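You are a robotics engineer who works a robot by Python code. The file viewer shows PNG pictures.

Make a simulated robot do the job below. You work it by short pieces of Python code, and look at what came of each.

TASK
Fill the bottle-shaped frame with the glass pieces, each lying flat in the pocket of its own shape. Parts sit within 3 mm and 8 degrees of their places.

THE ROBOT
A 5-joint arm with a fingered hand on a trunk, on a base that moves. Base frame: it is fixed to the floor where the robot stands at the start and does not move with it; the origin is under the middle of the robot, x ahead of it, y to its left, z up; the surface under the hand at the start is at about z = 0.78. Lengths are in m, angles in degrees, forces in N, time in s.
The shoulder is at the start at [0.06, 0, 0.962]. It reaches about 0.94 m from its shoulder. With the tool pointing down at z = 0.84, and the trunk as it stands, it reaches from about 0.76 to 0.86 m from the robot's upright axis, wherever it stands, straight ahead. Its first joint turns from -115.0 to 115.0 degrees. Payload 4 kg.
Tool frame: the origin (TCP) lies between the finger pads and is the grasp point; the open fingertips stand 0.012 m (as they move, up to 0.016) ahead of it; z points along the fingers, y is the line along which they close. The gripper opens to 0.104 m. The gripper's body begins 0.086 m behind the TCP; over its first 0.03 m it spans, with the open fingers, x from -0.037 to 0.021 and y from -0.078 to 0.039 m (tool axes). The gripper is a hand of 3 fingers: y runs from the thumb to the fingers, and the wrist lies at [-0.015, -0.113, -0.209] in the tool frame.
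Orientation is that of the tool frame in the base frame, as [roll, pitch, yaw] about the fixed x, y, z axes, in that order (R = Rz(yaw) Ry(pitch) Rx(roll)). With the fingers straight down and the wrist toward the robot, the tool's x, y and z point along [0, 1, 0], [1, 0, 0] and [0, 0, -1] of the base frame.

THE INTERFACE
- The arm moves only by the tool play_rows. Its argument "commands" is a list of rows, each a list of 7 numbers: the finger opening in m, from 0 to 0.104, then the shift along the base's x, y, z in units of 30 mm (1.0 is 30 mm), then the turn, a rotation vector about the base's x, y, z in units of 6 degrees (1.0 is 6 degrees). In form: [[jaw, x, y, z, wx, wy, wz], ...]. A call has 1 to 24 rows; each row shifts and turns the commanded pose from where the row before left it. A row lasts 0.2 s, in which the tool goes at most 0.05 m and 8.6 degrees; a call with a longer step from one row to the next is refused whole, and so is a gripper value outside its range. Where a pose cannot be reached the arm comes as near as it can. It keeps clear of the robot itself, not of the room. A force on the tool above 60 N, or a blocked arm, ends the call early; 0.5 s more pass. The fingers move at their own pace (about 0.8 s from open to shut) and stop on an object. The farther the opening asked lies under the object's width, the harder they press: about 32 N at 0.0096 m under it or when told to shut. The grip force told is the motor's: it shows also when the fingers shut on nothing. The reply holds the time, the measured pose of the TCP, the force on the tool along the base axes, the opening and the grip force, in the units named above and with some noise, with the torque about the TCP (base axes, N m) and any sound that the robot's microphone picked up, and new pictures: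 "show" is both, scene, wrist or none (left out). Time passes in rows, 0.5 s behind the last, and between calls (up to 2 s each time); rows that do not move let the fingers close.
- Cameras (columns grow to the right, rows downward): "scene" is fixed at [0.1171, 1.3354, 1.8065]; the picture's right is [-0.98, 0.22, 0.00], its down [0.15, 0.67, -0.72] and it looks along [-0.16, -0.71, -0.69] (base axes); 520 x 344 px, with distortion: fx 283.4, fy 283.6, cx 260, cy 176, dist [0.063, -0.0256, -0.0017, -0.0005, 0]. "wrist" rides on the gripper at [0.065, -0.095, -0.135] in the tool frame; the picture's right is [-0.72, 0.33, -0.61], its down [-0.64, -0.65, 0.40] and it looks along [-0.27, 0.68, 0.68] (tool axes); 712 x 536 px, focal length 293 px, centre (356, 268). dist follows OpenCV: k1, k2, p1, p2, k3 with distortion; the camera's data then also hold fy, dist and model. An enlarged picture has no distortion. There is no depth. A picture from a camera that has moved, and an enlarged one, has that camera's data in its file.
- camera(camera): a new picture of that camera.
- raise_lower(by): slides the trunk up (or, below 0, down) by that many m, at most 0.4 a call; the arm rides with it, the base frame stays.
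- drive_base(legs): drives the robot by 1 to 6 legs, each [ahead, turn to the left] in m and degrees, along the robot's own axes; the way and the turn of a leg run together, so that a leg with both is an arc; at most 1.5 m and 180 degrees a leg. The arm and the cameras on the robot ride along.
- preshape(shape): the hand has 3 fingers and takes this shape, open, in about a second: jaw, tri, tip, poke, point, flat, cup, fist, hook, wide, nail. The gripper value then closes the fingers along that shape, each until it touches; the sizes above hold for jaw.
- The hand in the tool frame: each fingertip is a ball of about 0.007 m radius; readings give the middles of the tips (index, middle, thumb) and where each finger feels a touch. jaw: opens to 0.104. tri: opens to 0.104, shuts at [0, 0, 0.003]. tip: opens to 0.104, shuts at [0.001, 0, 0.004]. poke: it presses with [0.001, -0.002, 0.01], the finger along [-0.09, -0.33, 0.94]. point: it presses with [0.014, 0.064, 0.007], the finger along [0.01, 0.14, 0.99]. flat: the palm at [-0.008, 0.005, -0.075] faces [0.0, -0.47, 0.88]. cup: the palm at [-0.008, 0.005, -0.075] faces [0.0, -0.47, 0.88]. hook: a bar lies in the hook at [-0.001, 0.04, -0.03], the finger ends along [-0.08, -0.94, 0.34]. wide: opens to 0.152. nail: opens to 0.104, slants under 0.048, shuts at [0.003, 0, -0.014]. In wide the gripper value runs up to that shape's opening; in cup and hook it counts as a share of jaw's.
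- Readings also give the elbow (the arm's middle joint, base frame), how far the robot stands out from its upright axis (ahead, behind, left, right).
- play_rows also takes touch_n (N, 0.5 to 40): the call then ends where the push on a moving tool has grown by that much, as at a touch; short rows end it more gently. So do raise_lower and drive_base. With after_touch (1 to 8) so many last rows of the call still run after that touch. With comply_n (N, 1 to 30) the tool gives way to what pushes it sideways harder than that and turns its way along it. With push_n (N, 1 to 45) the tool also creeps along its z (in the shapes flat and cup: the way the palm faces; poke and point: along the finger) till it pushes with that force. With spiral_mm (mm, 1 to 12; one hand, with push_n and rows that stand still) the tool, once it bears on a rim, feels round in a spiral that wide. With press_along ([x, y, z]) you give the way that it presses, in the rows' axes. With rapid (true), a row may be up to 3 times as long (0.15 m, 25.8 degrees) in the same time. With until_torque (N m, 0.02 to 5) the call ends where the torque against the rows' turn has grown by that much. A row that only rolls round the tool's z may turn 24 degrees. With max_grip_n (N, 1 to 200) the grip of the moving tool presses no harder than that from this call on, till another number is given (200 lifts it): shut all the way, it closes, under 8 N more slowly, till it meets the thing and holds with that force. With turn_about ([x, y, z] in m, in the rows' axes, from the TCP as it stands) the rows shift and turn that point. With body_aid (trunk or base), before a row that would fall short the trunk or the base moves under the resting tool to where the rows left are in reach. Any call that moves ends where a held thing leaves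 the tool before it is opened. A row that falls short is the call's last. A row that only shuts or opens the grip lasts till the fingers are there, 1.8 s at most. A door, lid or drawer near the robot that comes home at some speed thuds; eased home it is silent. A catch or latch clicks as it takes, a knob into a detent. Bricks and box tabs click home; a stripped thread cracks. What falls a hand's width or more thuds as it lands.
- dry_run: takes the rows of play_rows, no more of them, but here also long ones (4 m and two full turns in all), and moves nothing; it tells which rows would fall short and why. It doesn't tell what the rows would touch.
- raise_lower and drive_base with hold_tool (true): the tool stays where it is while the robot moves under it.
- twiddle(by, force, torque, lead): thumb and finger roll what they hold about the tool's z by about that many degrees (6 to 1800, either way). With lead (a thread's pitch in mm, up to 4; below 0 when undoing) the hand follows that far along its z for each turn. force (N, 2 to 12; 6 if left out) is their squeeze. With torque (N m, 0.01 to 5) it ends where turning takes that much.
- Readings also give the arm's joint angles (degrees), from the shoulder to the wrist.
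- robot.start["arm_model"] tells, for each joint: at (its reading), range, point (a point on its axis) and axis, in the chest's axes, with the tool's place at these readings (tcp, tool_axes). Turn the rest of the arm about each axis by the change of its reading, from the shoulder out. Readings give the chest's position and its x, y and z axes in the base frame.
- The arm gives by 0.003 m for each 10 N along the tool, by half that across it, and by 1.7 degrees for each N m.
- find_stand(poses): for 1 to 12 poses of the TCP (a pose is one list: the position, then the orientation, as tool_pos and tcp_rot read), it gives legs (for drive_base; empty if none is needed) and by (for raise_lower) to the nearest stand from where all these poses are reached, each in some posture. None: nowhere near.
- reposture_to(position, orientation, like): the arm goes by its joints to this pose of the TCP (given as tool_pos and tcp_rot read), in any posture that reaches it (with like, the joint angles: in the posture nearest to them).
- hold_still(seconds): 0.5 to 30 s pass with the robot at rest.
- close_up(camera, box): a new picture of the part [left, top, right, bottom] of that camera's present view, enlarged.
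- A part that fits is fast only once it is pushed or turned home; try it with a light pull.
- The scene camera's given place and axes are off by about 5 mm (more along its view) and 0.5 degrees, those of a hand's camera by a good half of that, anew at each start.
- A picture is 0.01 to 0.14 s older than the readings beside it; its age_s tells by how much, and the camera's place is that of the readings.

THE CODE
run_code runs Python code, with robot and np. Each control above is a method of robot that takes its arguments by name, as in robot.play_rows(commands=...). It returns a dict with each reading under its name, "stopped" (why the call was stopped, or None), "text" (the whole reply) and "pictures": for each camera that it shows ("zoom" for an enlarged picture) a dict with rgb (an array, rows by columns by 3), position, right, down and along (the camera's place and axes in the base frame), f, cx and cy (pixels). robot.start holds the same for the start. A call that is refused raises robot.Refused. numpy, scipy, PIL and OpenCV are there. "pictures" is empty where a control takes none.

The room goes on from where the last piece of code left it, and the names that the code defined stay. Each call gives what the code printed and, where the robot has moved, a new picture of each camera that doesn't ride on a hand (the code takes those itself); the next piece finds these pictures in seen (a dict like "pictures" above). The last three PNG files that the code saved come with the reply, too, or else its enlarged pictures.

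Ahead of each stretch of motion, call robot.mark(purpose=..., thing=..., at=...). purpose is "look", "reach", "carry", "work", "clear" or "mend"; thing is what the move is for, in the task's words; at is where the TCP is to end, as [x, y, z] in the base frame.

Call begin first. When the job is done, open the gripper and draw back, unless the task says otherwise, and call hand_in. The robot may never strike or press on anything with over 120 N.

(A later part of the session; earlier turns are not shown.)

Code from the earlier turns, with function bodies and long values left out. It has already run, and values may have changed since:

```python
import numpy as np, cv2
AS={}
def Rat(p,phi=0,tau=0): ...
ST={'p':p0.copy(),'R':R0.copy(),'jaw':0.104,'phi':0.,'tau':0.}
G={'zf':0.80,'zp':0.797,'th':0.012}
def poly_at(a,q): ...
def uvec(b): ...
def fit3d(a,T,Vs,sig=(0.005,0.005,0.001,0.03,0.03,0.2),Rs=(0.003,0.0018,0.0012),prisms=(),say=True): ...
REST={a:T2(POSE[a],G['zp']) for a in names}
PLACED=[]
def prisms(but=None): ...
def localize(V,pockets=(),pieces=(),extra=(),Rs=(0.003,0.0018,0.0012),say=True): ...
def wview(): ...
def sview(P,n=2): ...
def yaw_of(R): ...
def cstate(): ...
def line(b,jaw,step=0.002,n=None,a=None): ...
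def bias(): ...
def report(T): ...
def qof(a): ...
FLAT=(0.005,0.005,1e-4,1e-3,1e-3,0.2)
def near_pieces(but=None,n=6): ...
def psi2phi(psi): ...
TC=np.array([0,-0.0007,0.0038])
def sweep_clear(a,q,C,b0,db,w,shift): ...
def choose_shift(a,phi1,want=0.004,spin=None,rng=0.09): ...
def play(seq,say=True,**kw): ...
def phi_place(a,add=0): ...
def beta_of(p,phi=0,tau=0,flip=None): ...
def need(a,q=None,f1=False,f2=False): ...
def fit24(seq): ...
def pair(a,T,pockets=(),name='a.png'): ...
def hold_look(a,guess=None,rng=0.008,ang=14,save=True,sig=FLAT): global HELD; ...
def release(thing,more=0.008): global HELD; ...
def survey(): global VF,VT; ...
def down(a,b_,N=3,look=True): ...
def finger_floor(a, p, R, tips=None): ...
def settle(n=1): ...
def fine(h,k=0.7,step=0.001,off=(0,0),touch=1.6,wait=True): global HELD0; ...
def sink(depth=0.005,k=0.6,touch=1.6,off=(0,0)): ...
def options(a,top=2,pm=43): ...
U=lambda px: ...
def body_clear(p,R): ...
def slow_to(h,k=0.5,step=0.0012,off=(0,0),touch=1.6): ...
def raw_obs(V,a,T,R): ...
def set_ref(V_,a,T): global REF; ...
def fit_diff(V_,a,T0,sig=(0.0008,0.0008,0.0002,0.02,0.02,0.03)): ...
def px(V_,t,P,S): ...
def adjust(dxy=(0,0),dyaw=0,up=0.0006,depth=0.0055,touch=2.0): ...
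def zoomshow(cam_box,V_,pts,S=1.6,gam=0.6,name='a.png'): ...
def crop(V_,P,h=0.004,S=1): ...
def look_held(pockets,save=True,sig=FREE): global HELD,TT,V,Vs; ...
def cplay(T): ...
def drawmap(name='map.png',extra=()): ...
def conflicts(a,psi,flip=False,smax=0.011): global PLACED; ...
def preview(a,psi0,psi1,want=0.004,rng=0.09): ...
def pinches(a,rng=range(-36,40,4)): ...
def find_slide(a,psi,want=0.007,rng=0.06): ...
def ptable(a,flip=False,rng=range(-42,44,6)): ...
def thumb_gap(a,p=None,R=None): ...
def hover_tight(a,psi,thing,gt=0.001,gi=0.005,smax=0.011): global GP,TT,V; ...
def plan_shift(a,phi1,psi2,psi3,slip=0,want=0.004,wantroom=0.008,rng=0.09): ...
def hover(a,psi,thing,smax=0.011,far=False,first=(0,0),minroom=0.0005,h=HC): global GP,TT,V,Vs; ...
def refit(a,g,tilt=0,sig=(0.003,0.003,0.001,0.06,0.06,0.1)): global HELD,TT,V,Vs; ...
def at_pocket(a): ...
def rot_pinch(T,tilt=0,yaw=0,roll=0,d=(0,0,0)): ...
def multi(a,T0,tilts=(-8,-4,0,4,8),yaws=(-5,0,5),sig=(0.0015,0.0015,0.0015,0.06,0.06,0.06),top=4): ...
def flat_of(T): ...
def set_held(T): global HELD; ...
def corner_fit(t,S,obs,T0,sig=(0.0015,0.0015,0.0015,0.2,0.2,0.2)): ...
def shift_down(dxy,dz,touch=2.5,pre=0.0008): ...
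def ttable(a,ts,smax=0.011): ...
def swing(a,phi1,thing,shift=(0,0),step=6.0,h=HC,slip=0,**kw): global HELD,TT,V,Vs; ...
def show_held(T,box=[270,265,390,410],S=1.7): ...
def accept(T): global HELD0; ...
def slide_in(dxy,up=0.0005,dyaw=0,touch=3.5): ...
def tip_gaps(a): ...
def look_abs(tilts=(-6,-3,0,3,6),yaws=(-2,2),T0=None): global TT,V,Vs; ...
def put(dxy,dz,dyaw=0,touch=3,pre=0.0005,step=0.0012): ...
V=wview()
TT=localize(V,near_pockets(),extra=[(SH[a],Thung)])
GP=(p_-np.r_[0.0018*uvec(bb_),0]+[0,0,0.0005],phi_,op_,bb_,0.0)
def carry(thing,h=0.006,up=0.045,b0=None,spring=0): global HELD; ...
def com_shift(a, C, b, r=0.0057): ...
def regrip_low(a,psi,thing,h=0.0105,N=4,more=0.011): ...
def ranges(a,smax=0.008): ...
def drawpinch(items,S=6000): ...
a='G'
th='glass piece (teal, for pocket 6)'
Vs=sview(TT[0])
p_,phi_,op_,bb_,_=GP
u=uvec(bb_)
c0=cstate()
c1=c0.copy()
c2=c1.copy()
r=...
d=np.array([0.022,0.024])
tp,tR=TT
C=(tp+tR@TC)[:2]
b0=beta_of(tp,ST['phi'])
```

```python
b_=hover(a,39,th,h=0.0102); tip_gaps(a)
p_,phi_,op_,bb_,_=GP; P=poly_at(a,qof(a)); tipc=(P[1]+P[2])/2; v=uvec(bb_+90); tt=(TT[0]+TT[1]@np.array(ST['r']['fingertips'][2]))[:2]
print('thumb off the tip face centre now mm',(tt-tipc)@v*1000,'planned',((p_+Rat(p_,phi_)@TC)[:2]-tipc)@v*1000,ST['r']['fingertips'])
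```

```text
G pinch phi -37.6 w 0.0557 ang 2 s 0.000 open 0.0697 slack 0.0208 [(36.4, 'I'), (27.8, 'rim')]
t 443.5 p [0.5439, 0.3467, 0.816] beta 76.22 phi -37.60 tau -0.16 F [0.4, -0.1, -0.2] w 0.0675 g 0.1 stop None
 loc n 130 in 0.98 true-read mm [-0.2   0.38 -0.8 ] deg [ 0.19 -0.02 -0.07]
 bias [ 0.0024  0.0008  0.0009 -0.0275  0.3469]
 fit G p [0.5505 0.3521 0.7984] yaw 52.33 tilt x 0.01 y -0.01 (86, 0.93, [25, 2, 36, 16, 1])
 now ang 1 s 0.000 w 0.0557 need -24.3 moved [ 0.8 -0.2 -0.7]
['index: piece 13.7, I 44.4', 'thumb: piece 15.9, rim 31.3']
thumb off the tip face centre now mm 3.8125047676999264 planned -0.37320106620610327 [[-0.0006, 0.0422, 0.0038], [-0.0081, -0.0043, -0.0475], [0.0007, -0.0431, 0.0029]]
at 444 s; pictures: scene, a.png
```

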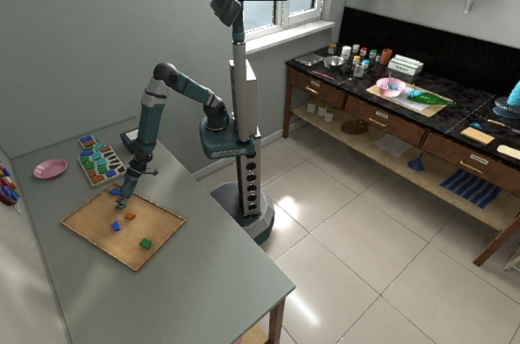

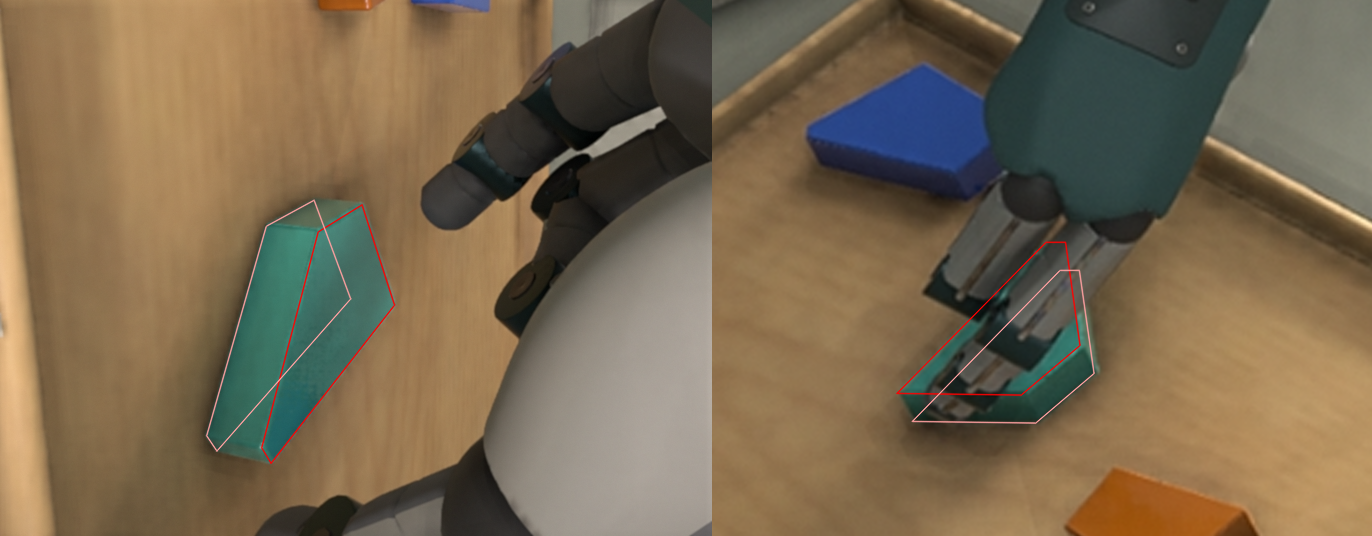

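```python
c1=np.r_[p_,phi_,0]+np.r_[0.85*b_[:2],0.7*b_[2],0,0]
r=play(line(c1,op_,0.005),touch_n=3); settle()
def tip_check():
    global V,Vs,TT
    V=wview(); TT=localize(V,pieces=near_pieces(a)); Vs=sview(TT[0]); T,info=fit3d(a,REST[a],[V,Vs],sig=FLAT,Rs=(0.002,0.0012),prisms=prisms(a)); pair(a,T)
    P=poly_at(a,np.r_[T[0][:2],yaw_of(T[1])]); tipc=(P[1]+P[2])/2; tt=TT[0]+TT[1]@np.array(ST['r']['fingertips'][2]); print('thumb off the tip face centre mm %.1f, height %.1f'%((tt[:2]-tipc)@v*1000,(tt[2]-G['floor'])*1000),bias().round(4))
tip_check()
```

```text
t 444.8 p [0.5481, 0.3455, 0.7998] beta 76.02 phi -37.70 tau -0.16 F [0.0, 0.1, -0.6] w 0.0675 g 0.0 stop None
 settled by [ 0.1  0.3 -0.2] [[-0.0006, 0.0422, 0.0038], [-0.0081, -0.0043, -0.0475], [0.0007, -0.0431, 0.0029]] None
 loc n 82 in 0.95 true-read mm [-0.81  0.36 -0.79] deg [ 0.04 -0.06 -0.01]
 fit G p [0.5497 0.3516 0.7984] yaw 52.67 tilt x 0.01 y -0.03 (109, 0.97, [28, 2, 47, 18, 11])
thumb off the tip face centre mm -0.5, height 9.6 [0.0016 0.0022 0.0014 0.1457 0.2149]
at 445 s; pictures: scene, a.png
```

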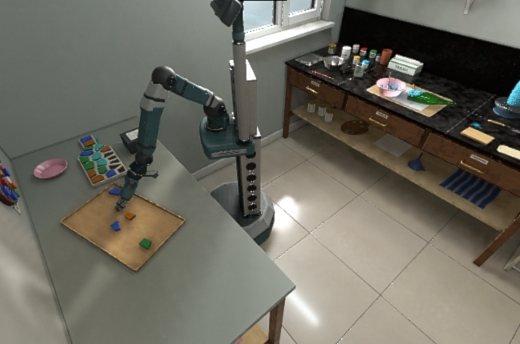

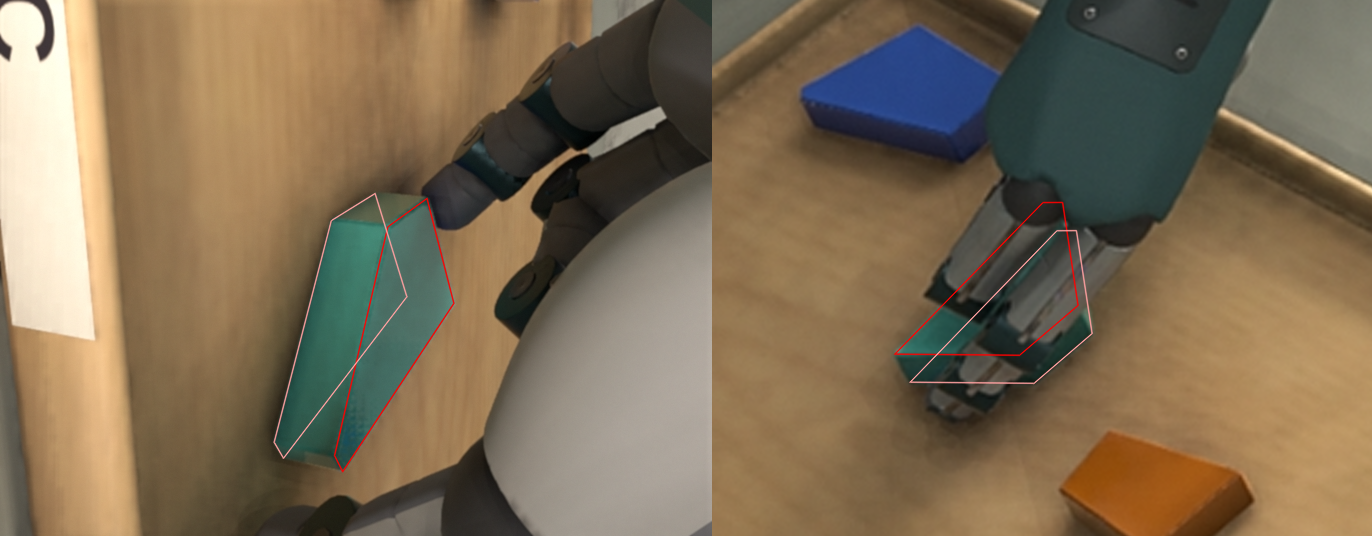

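```python
import inspect
print(a, th, PLACED)
print(cstate())
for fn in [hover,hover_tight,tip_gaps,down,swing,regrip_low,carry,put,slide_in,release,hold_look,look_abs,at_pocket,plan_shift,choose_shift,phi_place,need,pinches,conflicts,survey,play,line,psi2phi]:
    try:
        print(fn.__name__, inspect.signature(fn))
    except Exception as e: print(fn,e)
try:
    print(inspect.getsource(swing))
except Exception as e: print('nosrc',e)
print(need(a), phi_place(a))
```

```text
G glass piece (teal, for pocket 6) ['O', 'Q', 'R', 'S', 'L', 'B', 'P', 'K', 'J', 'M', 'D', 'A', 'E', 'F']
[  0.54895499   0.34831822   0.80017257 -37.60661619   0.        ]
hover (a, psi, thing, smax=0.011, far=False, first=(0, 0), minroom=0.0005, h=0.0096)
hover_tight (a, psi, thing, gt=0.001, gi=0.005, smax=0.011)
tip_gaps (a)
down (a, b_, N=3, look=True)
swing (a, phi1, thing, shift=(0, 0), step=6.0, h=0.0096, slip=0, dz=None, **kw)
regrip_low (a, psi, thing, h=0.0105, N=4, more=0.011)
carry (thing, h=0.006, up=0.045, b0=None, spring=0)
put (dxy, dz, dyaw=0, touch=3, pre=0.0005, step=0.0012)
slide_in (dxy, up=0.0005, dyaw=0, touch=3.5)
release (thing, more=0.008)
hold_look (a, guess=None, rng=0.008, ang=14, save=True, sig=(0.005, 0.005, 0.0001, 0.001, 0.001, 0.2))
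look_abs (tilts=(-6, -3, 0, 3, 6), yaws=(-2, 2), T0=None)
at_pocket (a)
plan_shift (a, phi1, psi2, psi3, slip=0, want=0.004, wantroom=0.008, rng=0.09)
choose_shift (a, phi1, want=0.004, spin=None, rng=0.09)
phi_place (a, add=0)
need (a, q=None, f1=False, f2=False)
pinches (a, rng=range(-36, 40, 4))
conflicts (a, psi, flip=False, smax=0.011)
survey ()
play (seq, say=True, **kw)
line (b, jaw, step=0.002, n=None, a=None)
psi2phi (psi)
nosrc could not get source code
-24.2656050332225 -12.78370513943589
at 445 s; pictures: none, as the robot has not moved
```

```python
robot.mark(purpose="reach", thing=th, at=[float(x) for x in cstate()[:3]])
r=play(line(cstate(),0.0,n=1),max_grip_n=4); hold_look(a)
pe=phi_place(a); print('pe',pe, 'need',need(a))
print(choose_shift(a,pe+7))
```

```text
t 446.6 p [0.5482, 0.3459, 0.7997] beta 76.22 phi -37.70 tau -0.16 F [0.2, 0.0, 0.5] w 0.0522 g 4.1 stop None
 loc n 83 in 0.93 true-read mm [-0.78  0.32 -0.73] deg [ 0.04 -0.07 -0.01]
 fit G p [0.5491 0.3494 0.7983] yaw 52.44 tilt x 0.01 y -0.01 (110, 0.95, [28, 2, 45, 17, 12])
  score 0.57
 in hand mm [-0.3  3.5  1.1] tips over floor [10.1, 10.5] need -24.5 bias [0.0015 0.0021 0.0012 0.1502 0.2134]
pe -12.685397508846194 need -24.510957016895873
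 slide mm [0. 0.] clear 0.0251 margin 0.0211
(array([8.32667268e-17, 8.32667268e-17]), np.float64(0.025120405136096657))
at 447 s; pictures: scene, a.png
```

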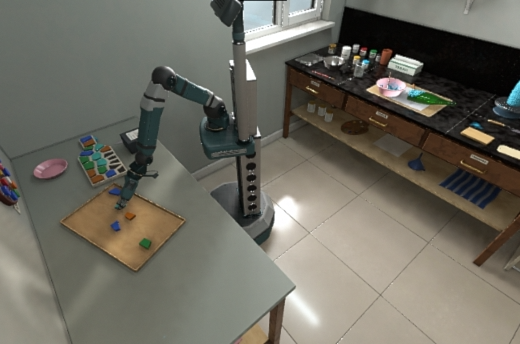

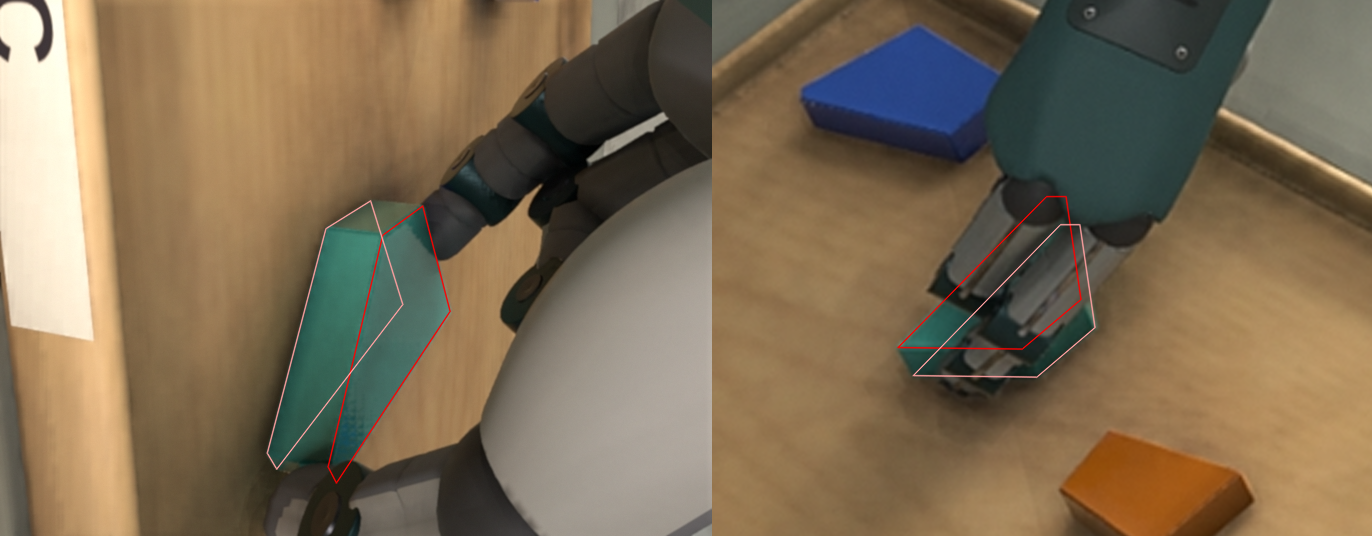

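```python
swing(a,pe+7,th,np.zeros(2),dz=-0.0003)
at_pocket(a)
```

```text
t 449.1 p [0.5494, 0.3456, 0.7993] beta 41.73 phi -5.70 tau -0.30 F [0.0, -0.1, 1.8] w 0.0515 g 4.0 stop None
[[-0.0005, 0.0332, 0.004], [-0.0082, -0.004, -0.0555], [-0.0002, -0.0352, 0.0027]] [[-0.0004, 0.0276, 0.0041], None, [0.0003, -0.029, 0.0032]]
 loc n 227 in 0.95 true-read mm [-0.02  0.97  0.3 ] deg [-0.03 -0.01  0.01]
 fit p [0.5519 0.3489 0.7987] yaw 19.02 tilt x -0.06 y -0.20 (165, 0.96, [50, 0, 68, 20, 20]) [158, 158, 158, 158] turned -33.4 of -34.5
 in hand mm [0.1 3.5 0.9] tips over floor [9.5, 10.4] bottom [0.3 0.3 0.3 0.5 0.4] need 8.7
at pocket [  0.6099   0.0747   0.8145 -11.933   -0.1841] [0.  2.1 2.7 4.8 1. ] [(2.5, 'E'), (3.6, 'frame')]
at 449 s; pictures: scene, a.png
```

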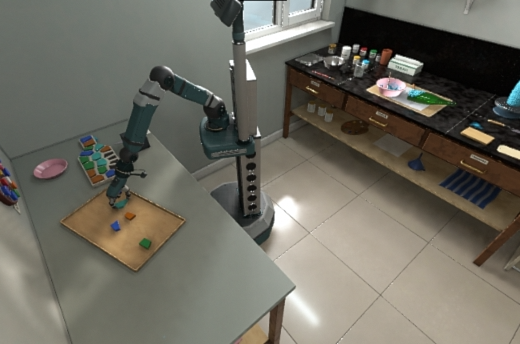

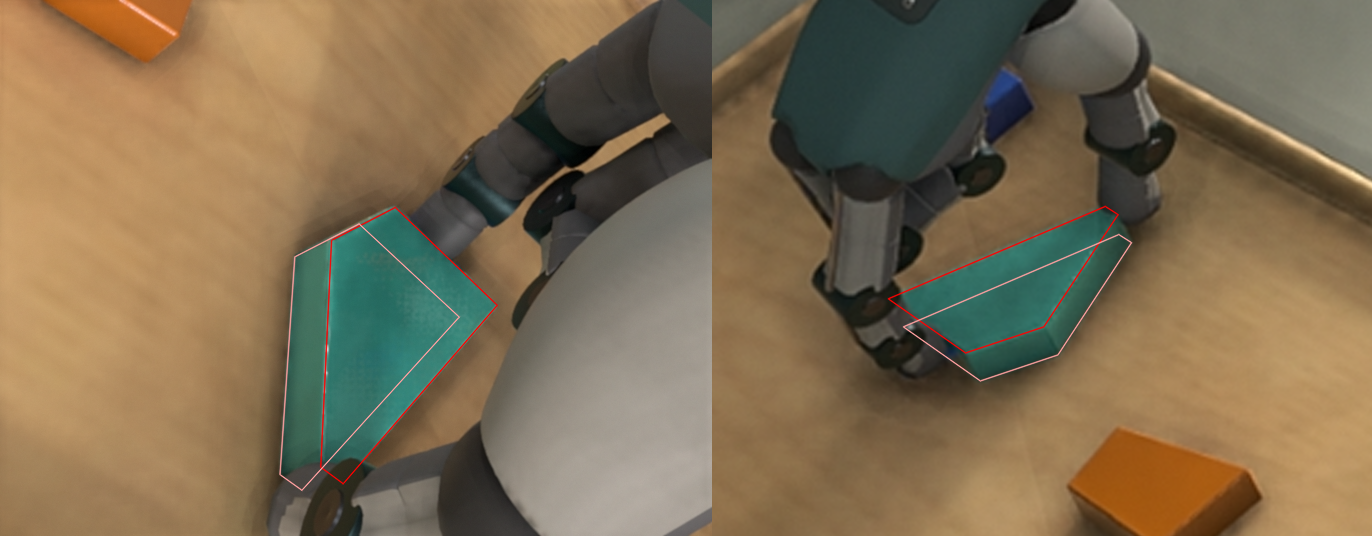

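```python
T=carry(th,h=0.006,spring=6.5,b0=[0.0003,0.0020,0.0012,0.2,0.3])
```

```text
at pocket phi -12.0 tau -0.2 tilt 0.1 {'box': 0.079, 'wall': 0.385, 'floor': 0.026} [(0.2, 'E'), (1.3, 'frame')]
t 452.1 p [0.6094, 0.0749, 0.8204] beta 22.88 phi -12.00 tau 0.10 F [0.1, -0.6, -0.4] w 0.0515 g 4.1 stop None
 settled by [0.  0.1 0. ] [[-0.0005, 0.0332, 0.004], [-0.0082, -0.004, -0.0555], [-0.0002, -0.0352, 0.0027]] [[-0.0003, 0.028, 0.0041], None, [-0.0003, -0.0285, 0.0032]]
 loc n 235 in 0.98 true-read mm [ 0.02 -0.88 -0.32] deg [ 0.04 -0.08  0.09]
168 3 2 (221, 0.76, [67, 0, 48, 37, 17])
 err mm [-0.48  0.23] yaw -0.11 play [0.4 0.6 1.2 1.4 0.9] bottom over rim [6.8 7.8 7.9 7.  6.6]
168 -3 2 (218, 0.77, [66, 0, 48, 36, 17])
 err mm [-0.48  0.24] yaw -0.18 play [0.4 0.6 1.1 1.4 0.9] bottom over rim [6.8 7.9 8.  7.1 6.5]
167 0 2 (217, 0.77, [65, 0, 49, 36, 17])
 err mm [-0.5   0.24] yaw -0.15 play [0.4 0.6 1.1 1.4 0.9] bottom over rim [6.8 7.9 8.  7.  6.5]
 moved in hand mm [ 0.4  0.3 -0.7] deg [ 1.  -0.8  0.1]
 flat: err mm [-0.53  0.17] yaw -0.11 play [0.4 0.6 1.1 1.4 0.9] bottom over rim [6.6 6.6 6.6 6.6 6.6]
 corners (play to its two walls, height): [([0.5, 0.9], 6.8), ([0.4, 0.6], 7.8), ([0.6, 1.3], 7.9), ([1.2, 1.5], 7.0), ([0.9, 1.4], 6.6)]
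 ref [(0, np.float64(-0.0), 33), (2, np.float64(0.0), 53), (3, np.float64(0.0), 23), (0, np.float64(-0.01195472007580531), 40)]
 bias [ 0.0011  0.0019 -0.0007  0.2265  0.1106] fingers may sink [(8.1, 'E'), (9.3, 'frame')]
at 453 s; pictures: scene, b.png, a.png
```

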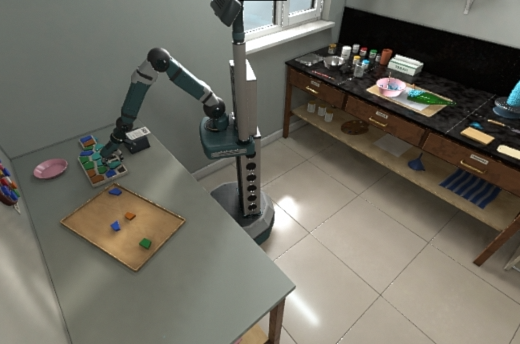

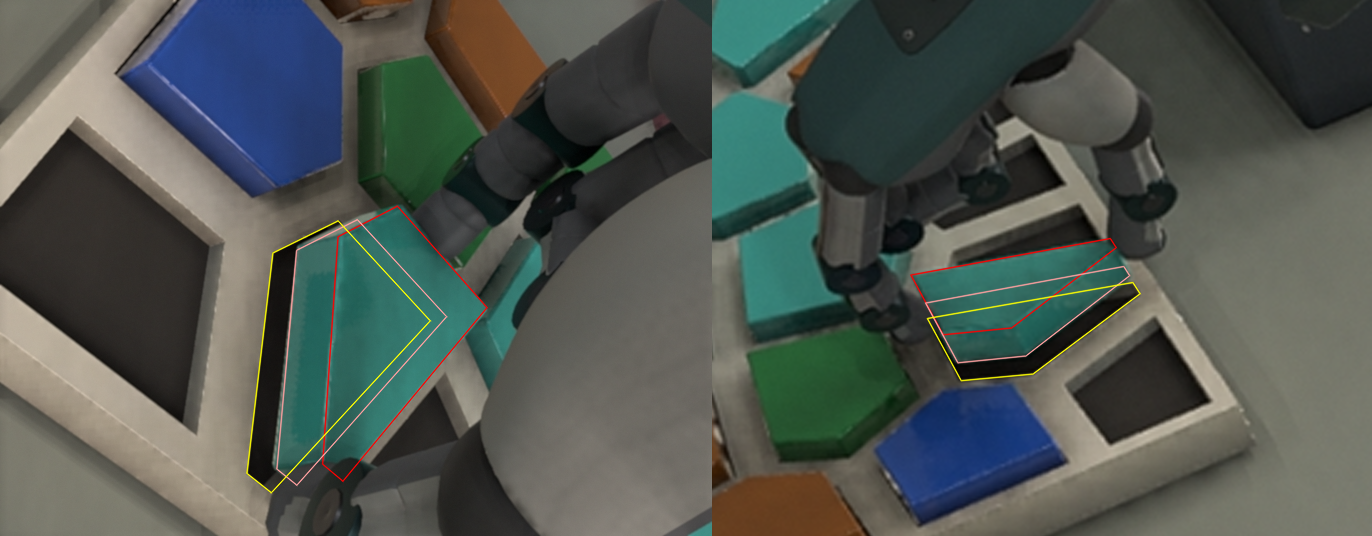

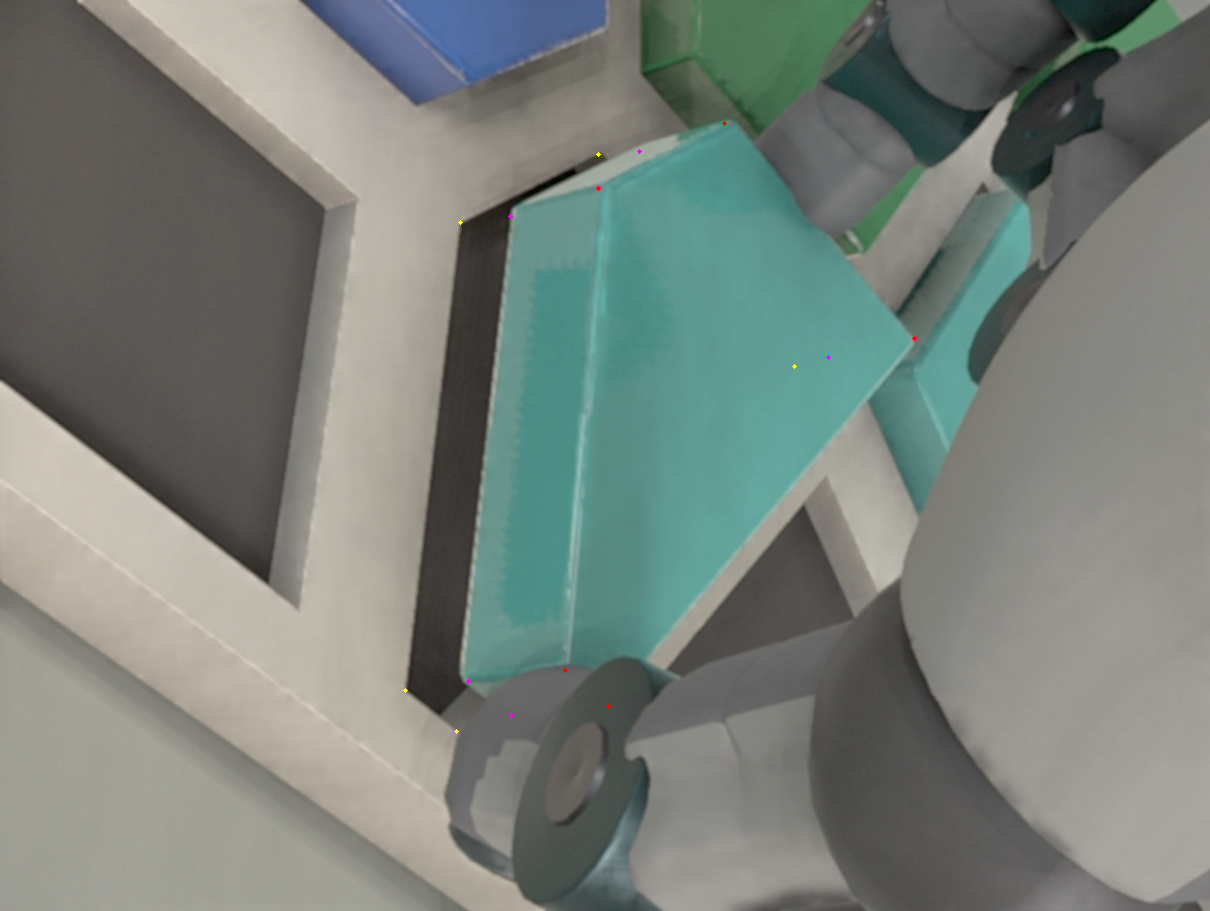

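```python
import dis,io
def brief(fn):
    out=[];ln=None
    for i in dis.get_instructions(fn):
        if i.opname in('RESUME','PRECALL','PUSH_NULL','CACHE','COPY','POP_TOP','NOP','MAKE_CELL','COPY_FREE_VARS'): continue
        l=i.positions.lineno if getattr(i,'positions',None) else i.starts_line
        if l and l!=ln: out.append('\n');ln=l
        nm=i.opname
        if nm.startswith('LOAD'): out.append(str(i.argrepr).replace('NULL + ','').replace('NULL|self + ','.').replace(' + NULL',''))
        elif nm.startswith('STORE'): out.append('=>'+str(i.argrepr))
        elif nm=='BINARY_OP': out.append(i.argrepr)
        elif nm.startswith('CALL'): out.append('call%s'%i.arg)
        else: out.append(nm.lower()+(('('+str(i.argrepr or i.arg)+')') if i.arg is not None else ''))
    print('##',fn.__name__,' '.join(out))
for fn in [put,slide_in,release,report]: brief(fn)
```

```text
## put 
 HELD 0 binary_subscr =>a heldT TT call0 =>T, T 0 binary_subscr T 1 binary_subscr 0 0 G 'th' binary_subscr unary_negative 0.75 * build_list(3) @ + =>cb bottom a, T call2 None None build_slice(2) 2 build_tuple(2) binary_subscr min|self call0 =>z yaw_of T 1 binary_subscr call1 =>y 
 aim cb None 2 binary_slice dxy + y, dyaw + z call3 aim cb None 2 binary_slice y, z call3 - =>d 0 d 4 => pre unary_negative d 2 => cstate call0 d + =>c, c copy|self call0 =>c2, c2 2 binary_subscr dz, pre - -= swap(3) swap(2) => 
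 play line c 0 3 ('n',) call3 line c2 0 step, c ('a',) call4 + touch ('touch_n',) call2 =>r print r get|self 'touch' call1 call1 settle call0 
 look_held near_pockets call0 call1 =>T print ' flat:' '' ('end',) call2 report flat_of T call1 call1 cplay T call1 print ' bias' bias call0 round|self 4 call1 'fingers may sink' finger_floor a build_list(1) TT list_extend(1) call6 call0 ST 'r' binary_subscr get|self 'mean force' call1 call5 T return_value
## slide_in 
 HELD 0 binary_subscr =>a heldT TT call0 =>T, T 0 binary_subscr T 1 binary_subscr 0 0 G 'th' binary_subscr unary_negative 0.75 * build_list(3) @ + =>cb bottom a, T call2 None None build_slice(2) 2 build_tuple(2) binary_subscr min|self call0 =>z yaw_of T 1 binary_subscr call1 =>y 
 aim cb None 2 binary_slice dxy + y, dyaw + z call3 aim cb None 2 binary_slice y, z call3 - =>d 0 d 4 => up, d 2 => 
 play line cstate call0 d + 0 3 ('n',) call3 touch ('touch_n',) call2 =>r print r get|self 'touch' call1 call1 settle call0 
 look_held near_pockets call0 call1 =>T print ' flat:' '' ('end',) call2 report flat_of T call1 call1 cplay T call1 print ' bias' bias call0 round|self 4 call1 'fingers may sink' finger_floor a build_list(1) TT list_extend(1) call6 call0 ST 'r' binary_subscr get|self 'mean force' call1 call5 T return_value
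## release 
 HELD 0 binary_subscr =>a robot mark|self 'clear' thing CM 'p' binary_subscr get_iter v swap(2) build_list(0) swap(2) get_iter for_iter(to L2) =>v float v call1 list_append(2) jump_backward(to L1) end_for swap(2) =>v ('purpose', 'thing', 'at') call3 
 play line cstate call0 round ST 'r' binary_subscr 'width' binary_subscr more + 4 call2 1 ('n',) call3 call1 =>r print r get|self 'touch' call1 call1 
 None =>HELD np r_ KC AS a binary_subscr binary_subscr G 'zs' binary_subscr build_tuple(2) binary_subscr np eye|self 3 call1 build_tuple(2) REST a => PLACED append|self a call1 look_seat a call1 return_const(None) swap(2) 
 swap(2) =>v reraise(0)
## report 
 HELD 0 binary_subscr =>a bottom a, T call2 =>B edges KW AS a binary_subscr binary_subscr call1 unpack_sequence(4) =>t, n =>d, L T 0 binary_subscr T 1 binary_subscr 0 0 G 'th' binary_subscr unary_negative 0.75 * build_list(3) @ + =>c 
 print ' err mm' c None 2 binary_slice KC AS a binary_subscr binary_subscr - 1000 * round|self 2 call1 'yaw %.2f' yaw_of T 1 binary_subscr call1 % 'play' d, B None None build_slice(2) None 2 build_slice(2) build_tuple(2) binary_subscr n T @ max|self 0 call1 - 1000 * round|self 1 call1 'bottom over rim' B None None build_slice(2) 2 build_tuple(2) binary_subscr G 'zf' binary_subscr - 1000 * round|self 1 call1 call7 return_const(None)
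at 453 s; pictures: none, as the robot has not moved
```

```python
T=put(np.array([0.0005,-0.0002]),0.0055,0,touch=2.5)
```

```text
t 454.5 p [0.6101, 0.0745, 0.8145] beta 22.88 phi -12.00 tau 0.10 F [-0.4, -0.4, -0.1] w 0.0515 g 3.9 stop None
[[0.0, 0.027, 0.0042], None, [-0.0009, -0.0285, 0.0026]]
 settled by [0.  0.  0.1] [[0.0003, 0.0312, 0.0044], [-0.0082, -0.004, -0.0555], [-0.0008, -0.0345, 0.0031]] [[0.0002, 0.0273, 0.0039], None, [-0.0006, -0.0286, 0.0036]]
 loc n 268 in 0.96 true-read mm [-0.39 -0.36 -0.99] deg [ 0.02 -0.02  0.05]
 edges (no., z, n, mm since pick): [(0, np.float64(-0.0), 18, 0.1), (2, np.float64(0.0), 33, 0.16), (3, np.float64(0.0), 14, -0.44)] in 0.97
 since pick: mm [ 0.03 -0.31  0.19] deg [ 0.9 -0.9 -1.2]
 err mm [-0.58 -0.09] yaw 0.81 play [0.5 0.3 0.4 1.4 1.1] bottom over rim [-0.2  1.8  2.   0.2 -0.7]
 flat: err mm [-0.68 -0.24] yaw 0.81 play [0.5 0.2 0.4 1.4 1.1] bottom over rim [-0.7 -0.7 -0.7 -0.7 -0.7]
 corners (play to its two walls, height): [([0.5, 1.4], -0.2), ([0.3, 1.1], 1.8), ([0.4, 0.4], 2.0), ([1.2, 1.4], 0.2), ([1.1, 1.9], -0.7)]
 bias [0.0013 0.0017 0.0003 0.2003 0.0426] fingers may sink [(2.0, 'E'), (2.6, 'frame')] [0.24, -0.07, -0.52]
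at 455 s; pictures: scene, a.png
```

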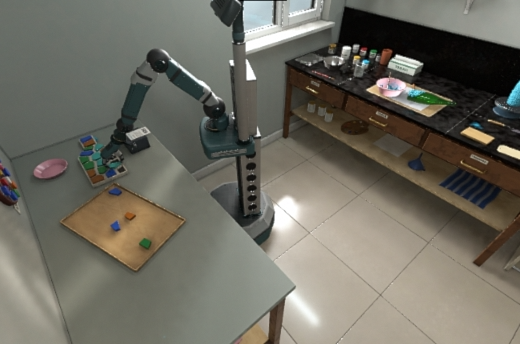

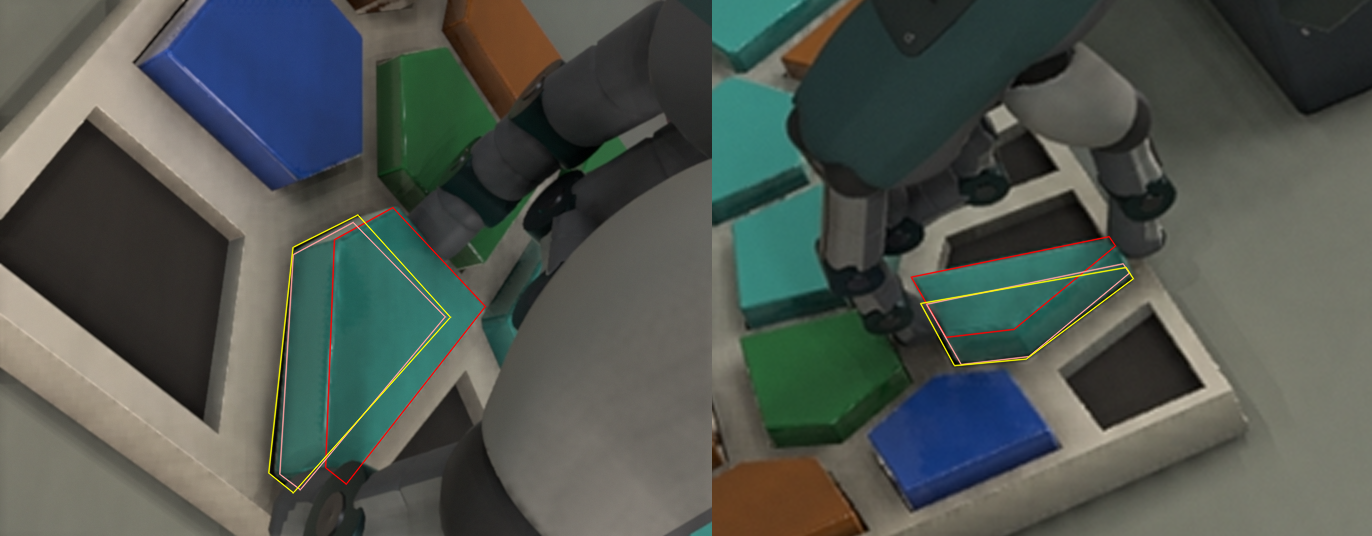

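```python
T=put(np.array([0.0005,0.0001]),0.003,-0.4,touch=2.5,step=0.001,pre=0.0002)
```

```text
t 456.5 p [0.6107, 0.0753, 0.8114] beta 22.36 phi -11.60 tau -0.29 F [-0.4, -0.8, 1.9] w 0.0511 g 3.8 stop None
[[0.0007, 0.0296, 0.0073], None, [-0.0001, -0.0288, 0.0036]]
 settled by [ 0.1  0.2 -0.4] [[0.0003, 0.0312, 0.0044], [-0.0082, -0.004, -0.0555], [0.0, -0.036, 0.0018]] [[0.0002, 0.0286, 0.0058], None, [-0.0003, -0.0293, 0.003]]
 loc n 248 in 0.97 true-read mm [ 0.83 -1.07 -0.78] deg [-0.2  -0.02  0.01]
 edges (no., z, n, mm since pick): [(0, np.float64(-0.0), 19, -1.1), (2, np.float64(0.0), 33, 0.49), (3, np.float64(0.0), 14, -0.36)] in 0.95
 since pick: mm [-0.49  0.13 -0.28] deg [1.5 1.  0.3]
 err mm [1.79 0.31] yaw -1.29 play [ 1.4  2.6  0.5 -0.9  0.4] bottom over rim [-2.2 -0.9 -1.  -3.4 -3. ]
 flat: err mm [1.65 0.29] yaw -1.29 play [ 1.4  2.6  0.5 -0.9  0.4] bottom over rim [-3.4 -3.4 -3.4 -3.4 -3.4]
 corners (play to its two walls, height): [([0.4, 2.4], -2.2), ([1.4, 2.8], -0.9), ([1.9, 2.6], -1.0), ([-0.1, 0.5], -3.4), ([-0.9, 0.9], -3.0)]
 bias [-1.000e-04  1.500e-03  7.000e-04  2.345e-01  4.484e-01] fingers may sink [(-2.1, 'E'), (0.0, 'frame')] [-0.32, -0.57, 1.48]
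at 457 s; pictures: scene, a.png
```

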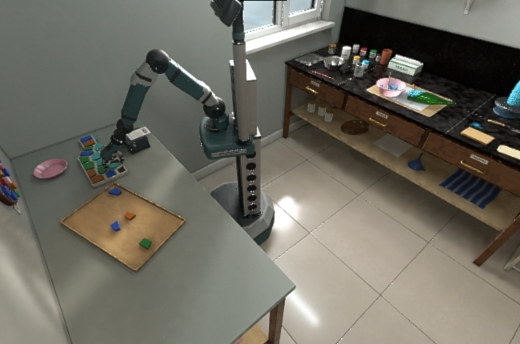

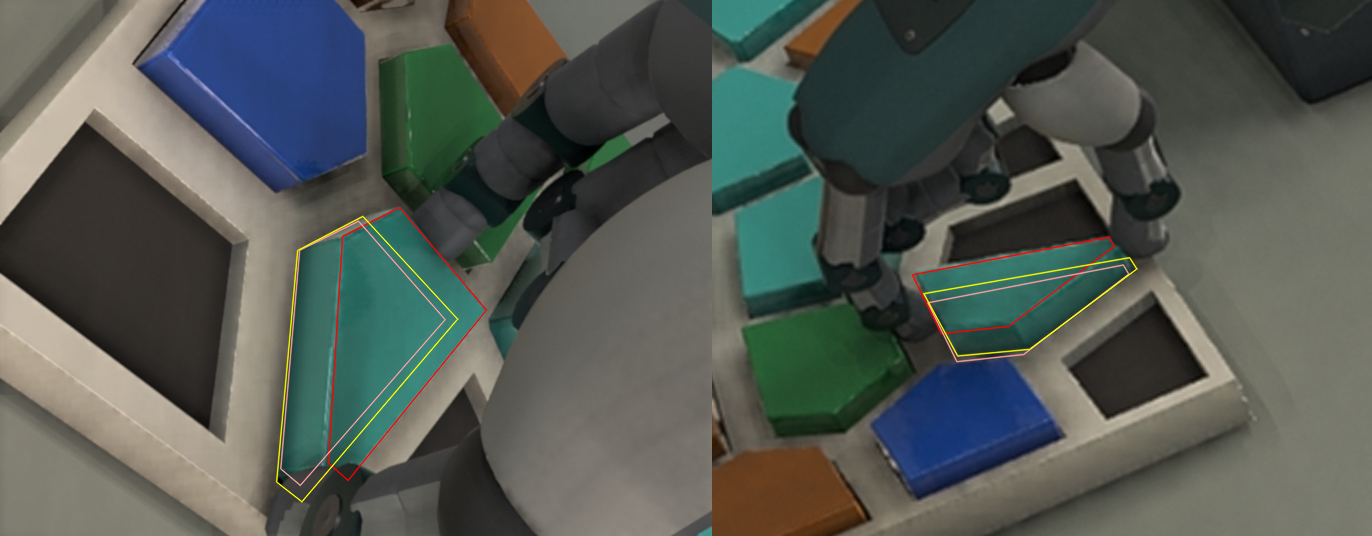

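```python
release(th,more=0.005)
```

```text
t 457.9 p [0.6101, 0.0754, 0.8102] beta 22.38 phi -11.60 tau -0.39 F [-0.8, 0.5, 2.7] w 0.0547 g 0.0 stop None
[[0.0036, 0.0363, 0.0107], None, None]
 loc n 261 in 0.97 true-read mm [ 0.82 -1.43 -0.11] deg [-0.13  0.03 -0.03]
 seat G None d mm [-0.8 -0.8] yaw 0.1 top over rim [6.9 6.  6.1 8.1 7.6] (134, 0.87, [43, 0, 58, 11, 4])
 seat G 180 d mm [-0.1 -0.6] yaw -1.0 top over rim [7.6 7.5 7.4 7.3 7.5] (118, 0.97, [20, 0, 59, 32, 4])
at 458 s; pictures: scene, a.png
```

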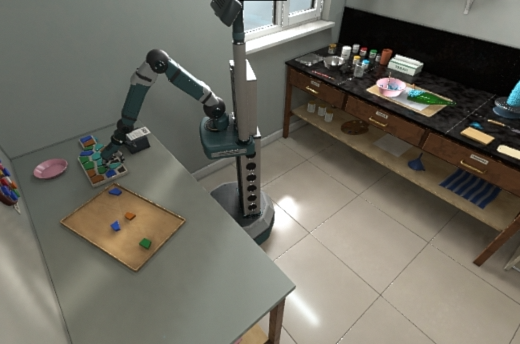

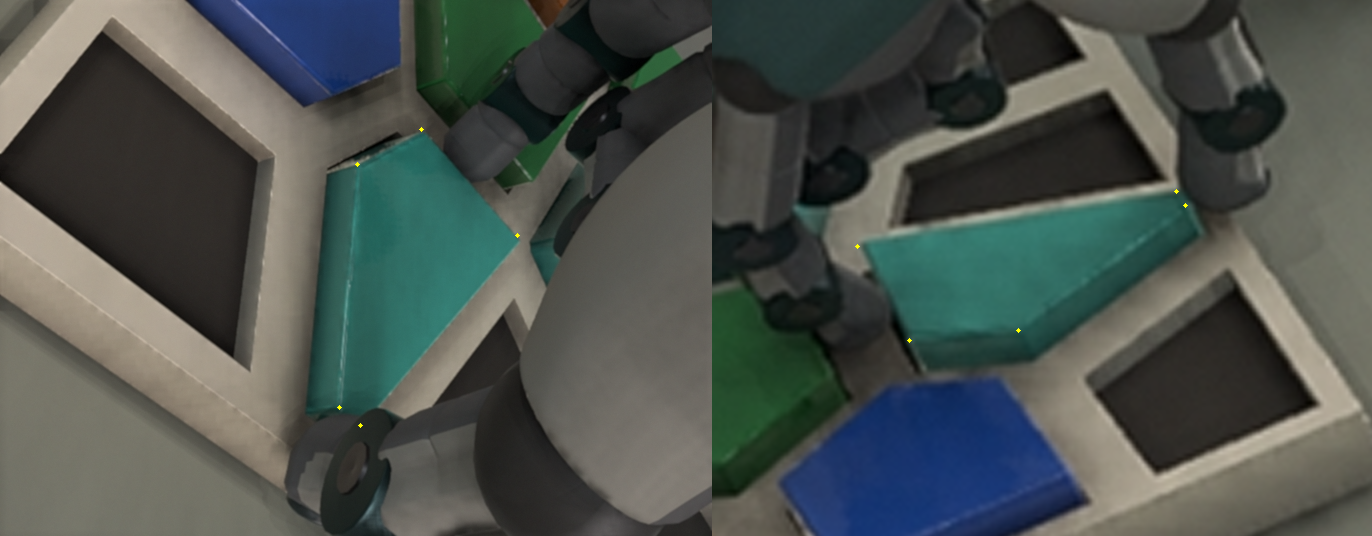

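```python
for fn in [hover,hover_tight,down,swing,plan_shift,regrip_low]: brief(fn)
for q in 'HCIN':
    print(q,AS[q],REST[q][0].round(4),'need',round(need(q),1))
    pinches(q)
```

```text
aise(0) swap(2) 
 swap(2) =>v reraise(0) swap(2) 
 swap(2) =>y_ reraise(0) swap(2) 
 swap(2) =>o reraise(0) swap(2) 
 swap(2) =>t reraise(0)
## plan_shift 
 TT unpack_sequence(2) =>tp, tR tp, tR TC @ + None 2 binary_slice =>C qof a call1 =>q beta_of tp ST 'phi' binary_subscr call2 =>b0 ST 'r' binary_subscr 'width' binary_subscr 0.002 + =>w REST a binary_subscr =>keep 
 np arange|self rng unary_negative rng 1e-06 + 0.005 call3 =>g np stack|self np meshgrid|self g, g call2 -1 call2 reshape|self -1 2 call2 =>D D np argsort|self np linalg norm|self D 1 ('axis',) call2 call1 binary_subscr =>D (-9, None, None) =>best 
 D get_iter extended_arg(1) for_iter(to L7) =>d 
 sd TRAY C d + None binary_subscr call2 0 binary_subscr -0.025 compare_op(bool(>)) pop_jump_if_false(to L2) jump_backward(to L1) 
 beta_of build_list(0) C d + list_extend(1) 0.8 list_append(1) phi1 call2 b0 - =>db sweep_clear a, q C, b0 db w d call7 want - =>s1 
 s1 best 0 binary_subscr compare_op(bool(<)) pop_jump_if_false(to L3) jump_backward(to L1) 
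 np r_ C d + R2 np radians|self db slip + call1 call1 q None 2 binary_slice C - @ + q 2 binary_subscr db + slip + build_tuple(2) binary_subscr =>q2 T2 q2 G 'zp' binary_subscr call2 REST a => 
 pinch_pose a psi2phi psi2 call1 call2 unpack_sequence(6) =>p =>b =>w2 =>ang =>s =>C2 room a p None 2 binary_slice b w2 call4 =>rm min rm 0 binary_subscr 0 binary_subscr rm 1 binary_subscr 0 binary_subscr call2 1000 / wantroom - =>s2 
 s2 best 0 binary_subscr compare_op(bool(<)) pop_jump_if_false(to L4) extended_arg(1) jump_backward(to L1) 
 sweep_clear a q2 C2 None 2 binary_slice b beta_of C2 psi2phi psi3 call1 call2 b - w2 np zeros|self 2 call1 call7 want - =>s3 
 min s1 s2 s3 call3 =>m 
 m best 0 binary_subscr compare_op(bool(>)) pop_jump_if_false(to L5) m d round s1 want + 4 call2 rm round s3 want + 4 call2 'next ang %.0f' ang % 'need then %.0f' need a q2 call2 % build_tuple(5) build_tuple(3) =>best 
 best 0 binary_subscr 0 compare_op(bool(>=)) pop_jump_if_true(to L6) extended_arg(1) jump_backward(to L1) jump_forward(to L8) 
 end_for 
 keep REST a => 
 print ' slide mm' best 1 binary_subscr 1000 * round|self call0 best 2 binary_subscr call3 best 1 binary_subscr return_value push_exc_info 
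 keep REST a => reraise(0) pop_except reraise(1)
## regrip_low 
 psi2phi psi call1 =>phi pinch_pose a, phi 0.011 h call4 unpack_sequence(6) =>p, b =>w, ang =>s, C com_shift a, C b call3 =>ds, p np r_ ds 0 build_tuple(2) binary_subscr + =>p bias call0 =>b_ round max w ST 'r' binary_subscr 'width' binary_subscr call2 more + 4 call2 =>op 
 print 'phi %.1f ang %.0f w %.4f shift' phi, ang w build_tuple(3) % ds 1000 * round|self 1 call1 room a, p None 2 binary_slice b, op call4 b_ round|self 4 call1 call4 
 cstate call0 =>c0 np r_ p 0.8 b_ None 3 binary_slice * + phi 0 build_tuple(3) binary_subscr =>c1 robot mark|self 'reach' thing, p get_iter v swap(2) build_list(0) swap(2) get_iter for_iter(to L2) =>v float v call1 list_append(2) jump_backward(to L1) end_for swap(2) =>v ('purpose', 'thing', 'at') call3 
 play line c0 op 1 ('n',) call3 line c1 op 0.003 c0 ('a',) call4 + line c1 0.0 1 c1 ('n', 'a') call4 + N ('max_grip_n',) call2 =>r print r 'fingertips' binary_subscr r get|self 'touch' call1 call2 hold_look a 0.003 6 ('rng', 'ang') call3 return_const(None) swap(2) 
 swap(2) =>v reraise(0)
H 9 [0.5575 0.4752 0.7983] need -64.2
-36 ang 33 s 1 corner 7 w 29 [(64.0, 'I'), (26.4, 'I')] 
-32 ang 29 s 0 corner 8 w 28 [(64.5, 'I'), (25.7, 'I')] 
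-28 ang 25 s 0 corner 9 w 27 [(65.0, 'I'), (25.3, 'I')] 
-24 ang 21 s 0 corner 11 w 27 [(65.4, 'I'), (24.9, 'I')] 
-20 ang 17 s 0 corner 13 w 26 [(65.8, 'I'), (24.5, 'I')] 
-16 ang 12 s 0 corner 14 w 26 [(66.1, 'I'), (24.1, 'I')] 
-12 ang 12 s 0 corner 16 w 26 [(66.4, 'I'), (23.6, 'I')] 
-8 ang 16 s 0 corner 17 w 26 [(66.7, 'I'), (23.0, 'I')] 
-4 ang 20 s 0 corner 19 w 27 [(66.9, 'I'), (22.4, 'I')] 
0 ang 24 s 0 corner 17 w 27 [(67.0, 'I'), (21.8, 'I')] 
4 ang 29 s 0 corner 16 w 28 [(67.1, 'I'), (21.1, 'I')] 
8 ang 33 s 0 corner 14 w 29 [(67.2, 'I'), (20.3, 'I')] 
12 ang 37 s 0 corner 12 w 31 [(67.3, 'I'), (19.3, 'I')] 
16 ang 42 s 0 corner 10 w 33 [(67.3, 'I'), (18.3, 'I')] 
20 ang 46 s 0 corner 7 w 35 [(67.2, 'I'), (17.1, 'I')] 
24 ang 50 s 2 corner 6 w 38 [(67.4, 'I'), (16.9, 'I')] ['t:G* -2.1', 'i:I -0.2']
28 ang 34 s -2 corner 0 w 43 [(66.8, 'I'), (13.3, 'I')] ['t:G* -1.9', 'i:I 0.2']
32 ang 38 s 0 corner 0 w 46 [(66.9, 'I'), (13.0, 'I')] ['t:G* -0.8']
36 ang 50 s -11 corner 8 w 30 [(65.4, 'I'), (27.3, 'I')] []
C 13 [0.587  0.2614 0.7983] need 96.8
-36 ang 26 s 1 corner 0 w 60 [(7.5, 'rim'), (4.9, 'rim')] 
-32 ang 3 s 1 corner 0 w 61 [(8.4, 'rim'), (2.8, 'rim')] 
-28 ang 23 s 1 corner 0 w 60 [(10.6, 'rim'), (1.3, 'rim')] 
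-24 ang 32 s 3 corner 0 w 57 [(16.1, 'rim'), (1.2, 'rim')] 
-20 ang 41 s -1 corner 2 w 53 [(14.5, 'rim'), (0.8, 'rim')] 
-16 ang 37 s -4 corner 2 w 49 [(14.2, 'rim'), (0.7, 'rim')] 
-12 ang 48 s 2 corner 7 w 44 [(26.2, 'rim'), (1.0, 'rim')] 
-8 ang 44 s 1 corner 8 w 41 [(27.9, 'rim'), (1.0, 'rim')] 
-4 ang 40 s 0 corner 9 w 39 [(29.5, 'rim'), (1.0, 'rim')] 
0 ang 36 s 0 corner 12 w 37 [(32.2, 'rim'), (1.0, 'rim')] 
4 ang 31 s 0 corner 14 w 35 [(34.7, 'rim'), (0.9, 'rim')] 
8 ang 27 s 0 corner 16 w 33 [(37.0, 'rim'), (0.9, 'rim')] 
12 ang 23 s 0 corner 18 w 32 [(39.2, 'rim'), (0.8, 'rim')] 
16 ang 18 s 0 corner 19 w 32 [(41.3, 'rim'), (0.7, 'rim')] 
20 ang 14 s 0 corner 17 w 31 [(43.3, 'rim'), (0.6, 'rim')] 
24 ang 10 s 0 corner 15 w 31 [(45.3, 'rim'), (0.5, 'rim')] 
28 ang 11 s 0 corner 14 w 31 [(47.2, 'rim'), (0.3, 'rim')] 
32 ang 15 s 0 corner 12 w 31 [(48.1, 'rim'), (0.0, 'rim')] 
36 ang 19 s 0 corner 10 w 32 [(47.5, 'rim'), (-0.2, 'rim')] 
I 10 [0.5064 0.4307 0.7983] need 114.4
-36 ang 50 s 11 corner 5 w 29 [(21.7, 'H'), (61.4, 'H')] 
-32 ang 34 s 2 corner 0 w 40 [(17.8, 'H'), (67.3, 'rim')] 
-28 ang 45 s -1 corner 4 w 37 [(17.1, 'H'), (64.7, 'H')] 
-24 ang 41 s -1 corner 7 w 34 [(17.4, 'H'), (63.1, 'H')] 
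-20 ang 36 s 0 corner 8 w 32 [(18.3, 'H'), (62.4, 'H')] 
-16 ang 32 s 0 corner 10 w 30 [(18.9, 'H'), (61.1, 'H')] 
-12 ang 28 s 0 corner 12 w 29 [(19.6, 'H'), (60.0, 'H')] 
-8 ang 24 s 0 corner 13 w 28 [(20.2, 'H'), (59.0, 'H')] 
-4 ang 19 s 0 corner 15 w 27 [(21.0, 'H'), (58.2, 'H')] 
0 ang 15 s 0 corner 16 w 27 [(21.7, 'H'), (57.4, 'H')] 
4 ang 11 s 0 corner 18 w 26 [(22.5, 'H'), (56.6, 'H')] 
8 ang 8 s 0 corner 16 w 26 [(23.3, 'H'), (56.0, 'H')] 
12 ang 12 s 0 corner 15 w 27 [(24.2, 'H'), (55.4, 'H')] 
16 ang 17 s 0 corner 13 w 27 [(25.2, 'H'), (54.8, 'H')] 
20 ang 21 s 0 corner 11 w 28 [(26.2, 'H'), (54.3, 'H')] 
24 ang 26 s 0 corner 10 w 29 [(27.3, 'H'), (53.8, 'H')] 
28 ang 30 s 0 corner 8 w 30 [(28.5, 'H'), (53.4, 'H')] 
32 ang 34 s -1 corner 7 w 31 [(29.3, 'H'), (52.5, 'H')] 
36 ang 38 s -3 corner 7 w 32 [(29.5, 'H'), (51.4, 'H')] 
N 3 [0.4297 0.5923 0.7983] need -156.5
-36 ang 33 s -4 corner 5 w 38 [(73.5, 'rim'), (46.8, 'rim')] 
-32 ang 29 s -4 corner 7 w 36 [(73.1, 'rim'), (48.6, 'rim')] 
-28 ang 24 s -3 corner 8 w 34 [(69.7, 'rim'), (49.3, 'rim')] 
-24 ang 20 s -1 corner 7 w 33 [(65.4, 'rim'), (48.9, 'rim')] 
-20 ang 16 s 0 corner 8 w 32 [(62.4, 'rim'), (49.5, 'rim')] 
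-16 ang 12 s 0 corner 10 w 31 [(60.5, 'rim'), (51.1, 'rim')] 
-12 ang 7 s 0 corner 12 w 31 [(58.6, 'rim'), (52.6, 'rim')] 
-8 ang 3 s 0 corner 13 w 31 [(56.7, 'rim'), (54.1, 'rim')] 
-4 ang 4 s 0 corner 15 w 31 [(54.8, 'rim'), (55.6, 'rim')] 
0 ang 8 s 0 corner 17 w 31 [(52.9, 'rim'), (57.1, 'rim')] 
4 ang 12 s 0 corner 17 w 31 [(51.0, 'rim'), (58.7, 'rim')] 
8 ang 17 s 0 corner 15 w 32 [(49.0, 'rim'), (60.3, 'rim')] 
12 ang 21 s 0 corner 13 w 33 [(46.9, 'rim'), (62.0, 'rim')] 
16 ang 25 s 0 corner 11 w 35 [(44.8, 'rim'), (63.7, 'rim')] 
20 ang 29 s 0 corner 9 w 36 [(42.6, 'rim'), (65.6, 'rim')] 
24 ang 34 s 0 corner 7 w 39 [(40.2, 'rim'), (67.7, 'rim')] 
28 ang 38 s 2 corner 7 w 41 [(34.9, 'rim'), (67.7, 'rim')] 
32 ang 43 s 2 corner 4 w 45 [(31.8, 'rim'), (70.1, 'rim')] 
36 ang 46 s -11 corner 4 w 33 [(47.9, 'rim'), (80.1, 'rim')]
at 458 s; pictures: none, as the robot has not moved
```

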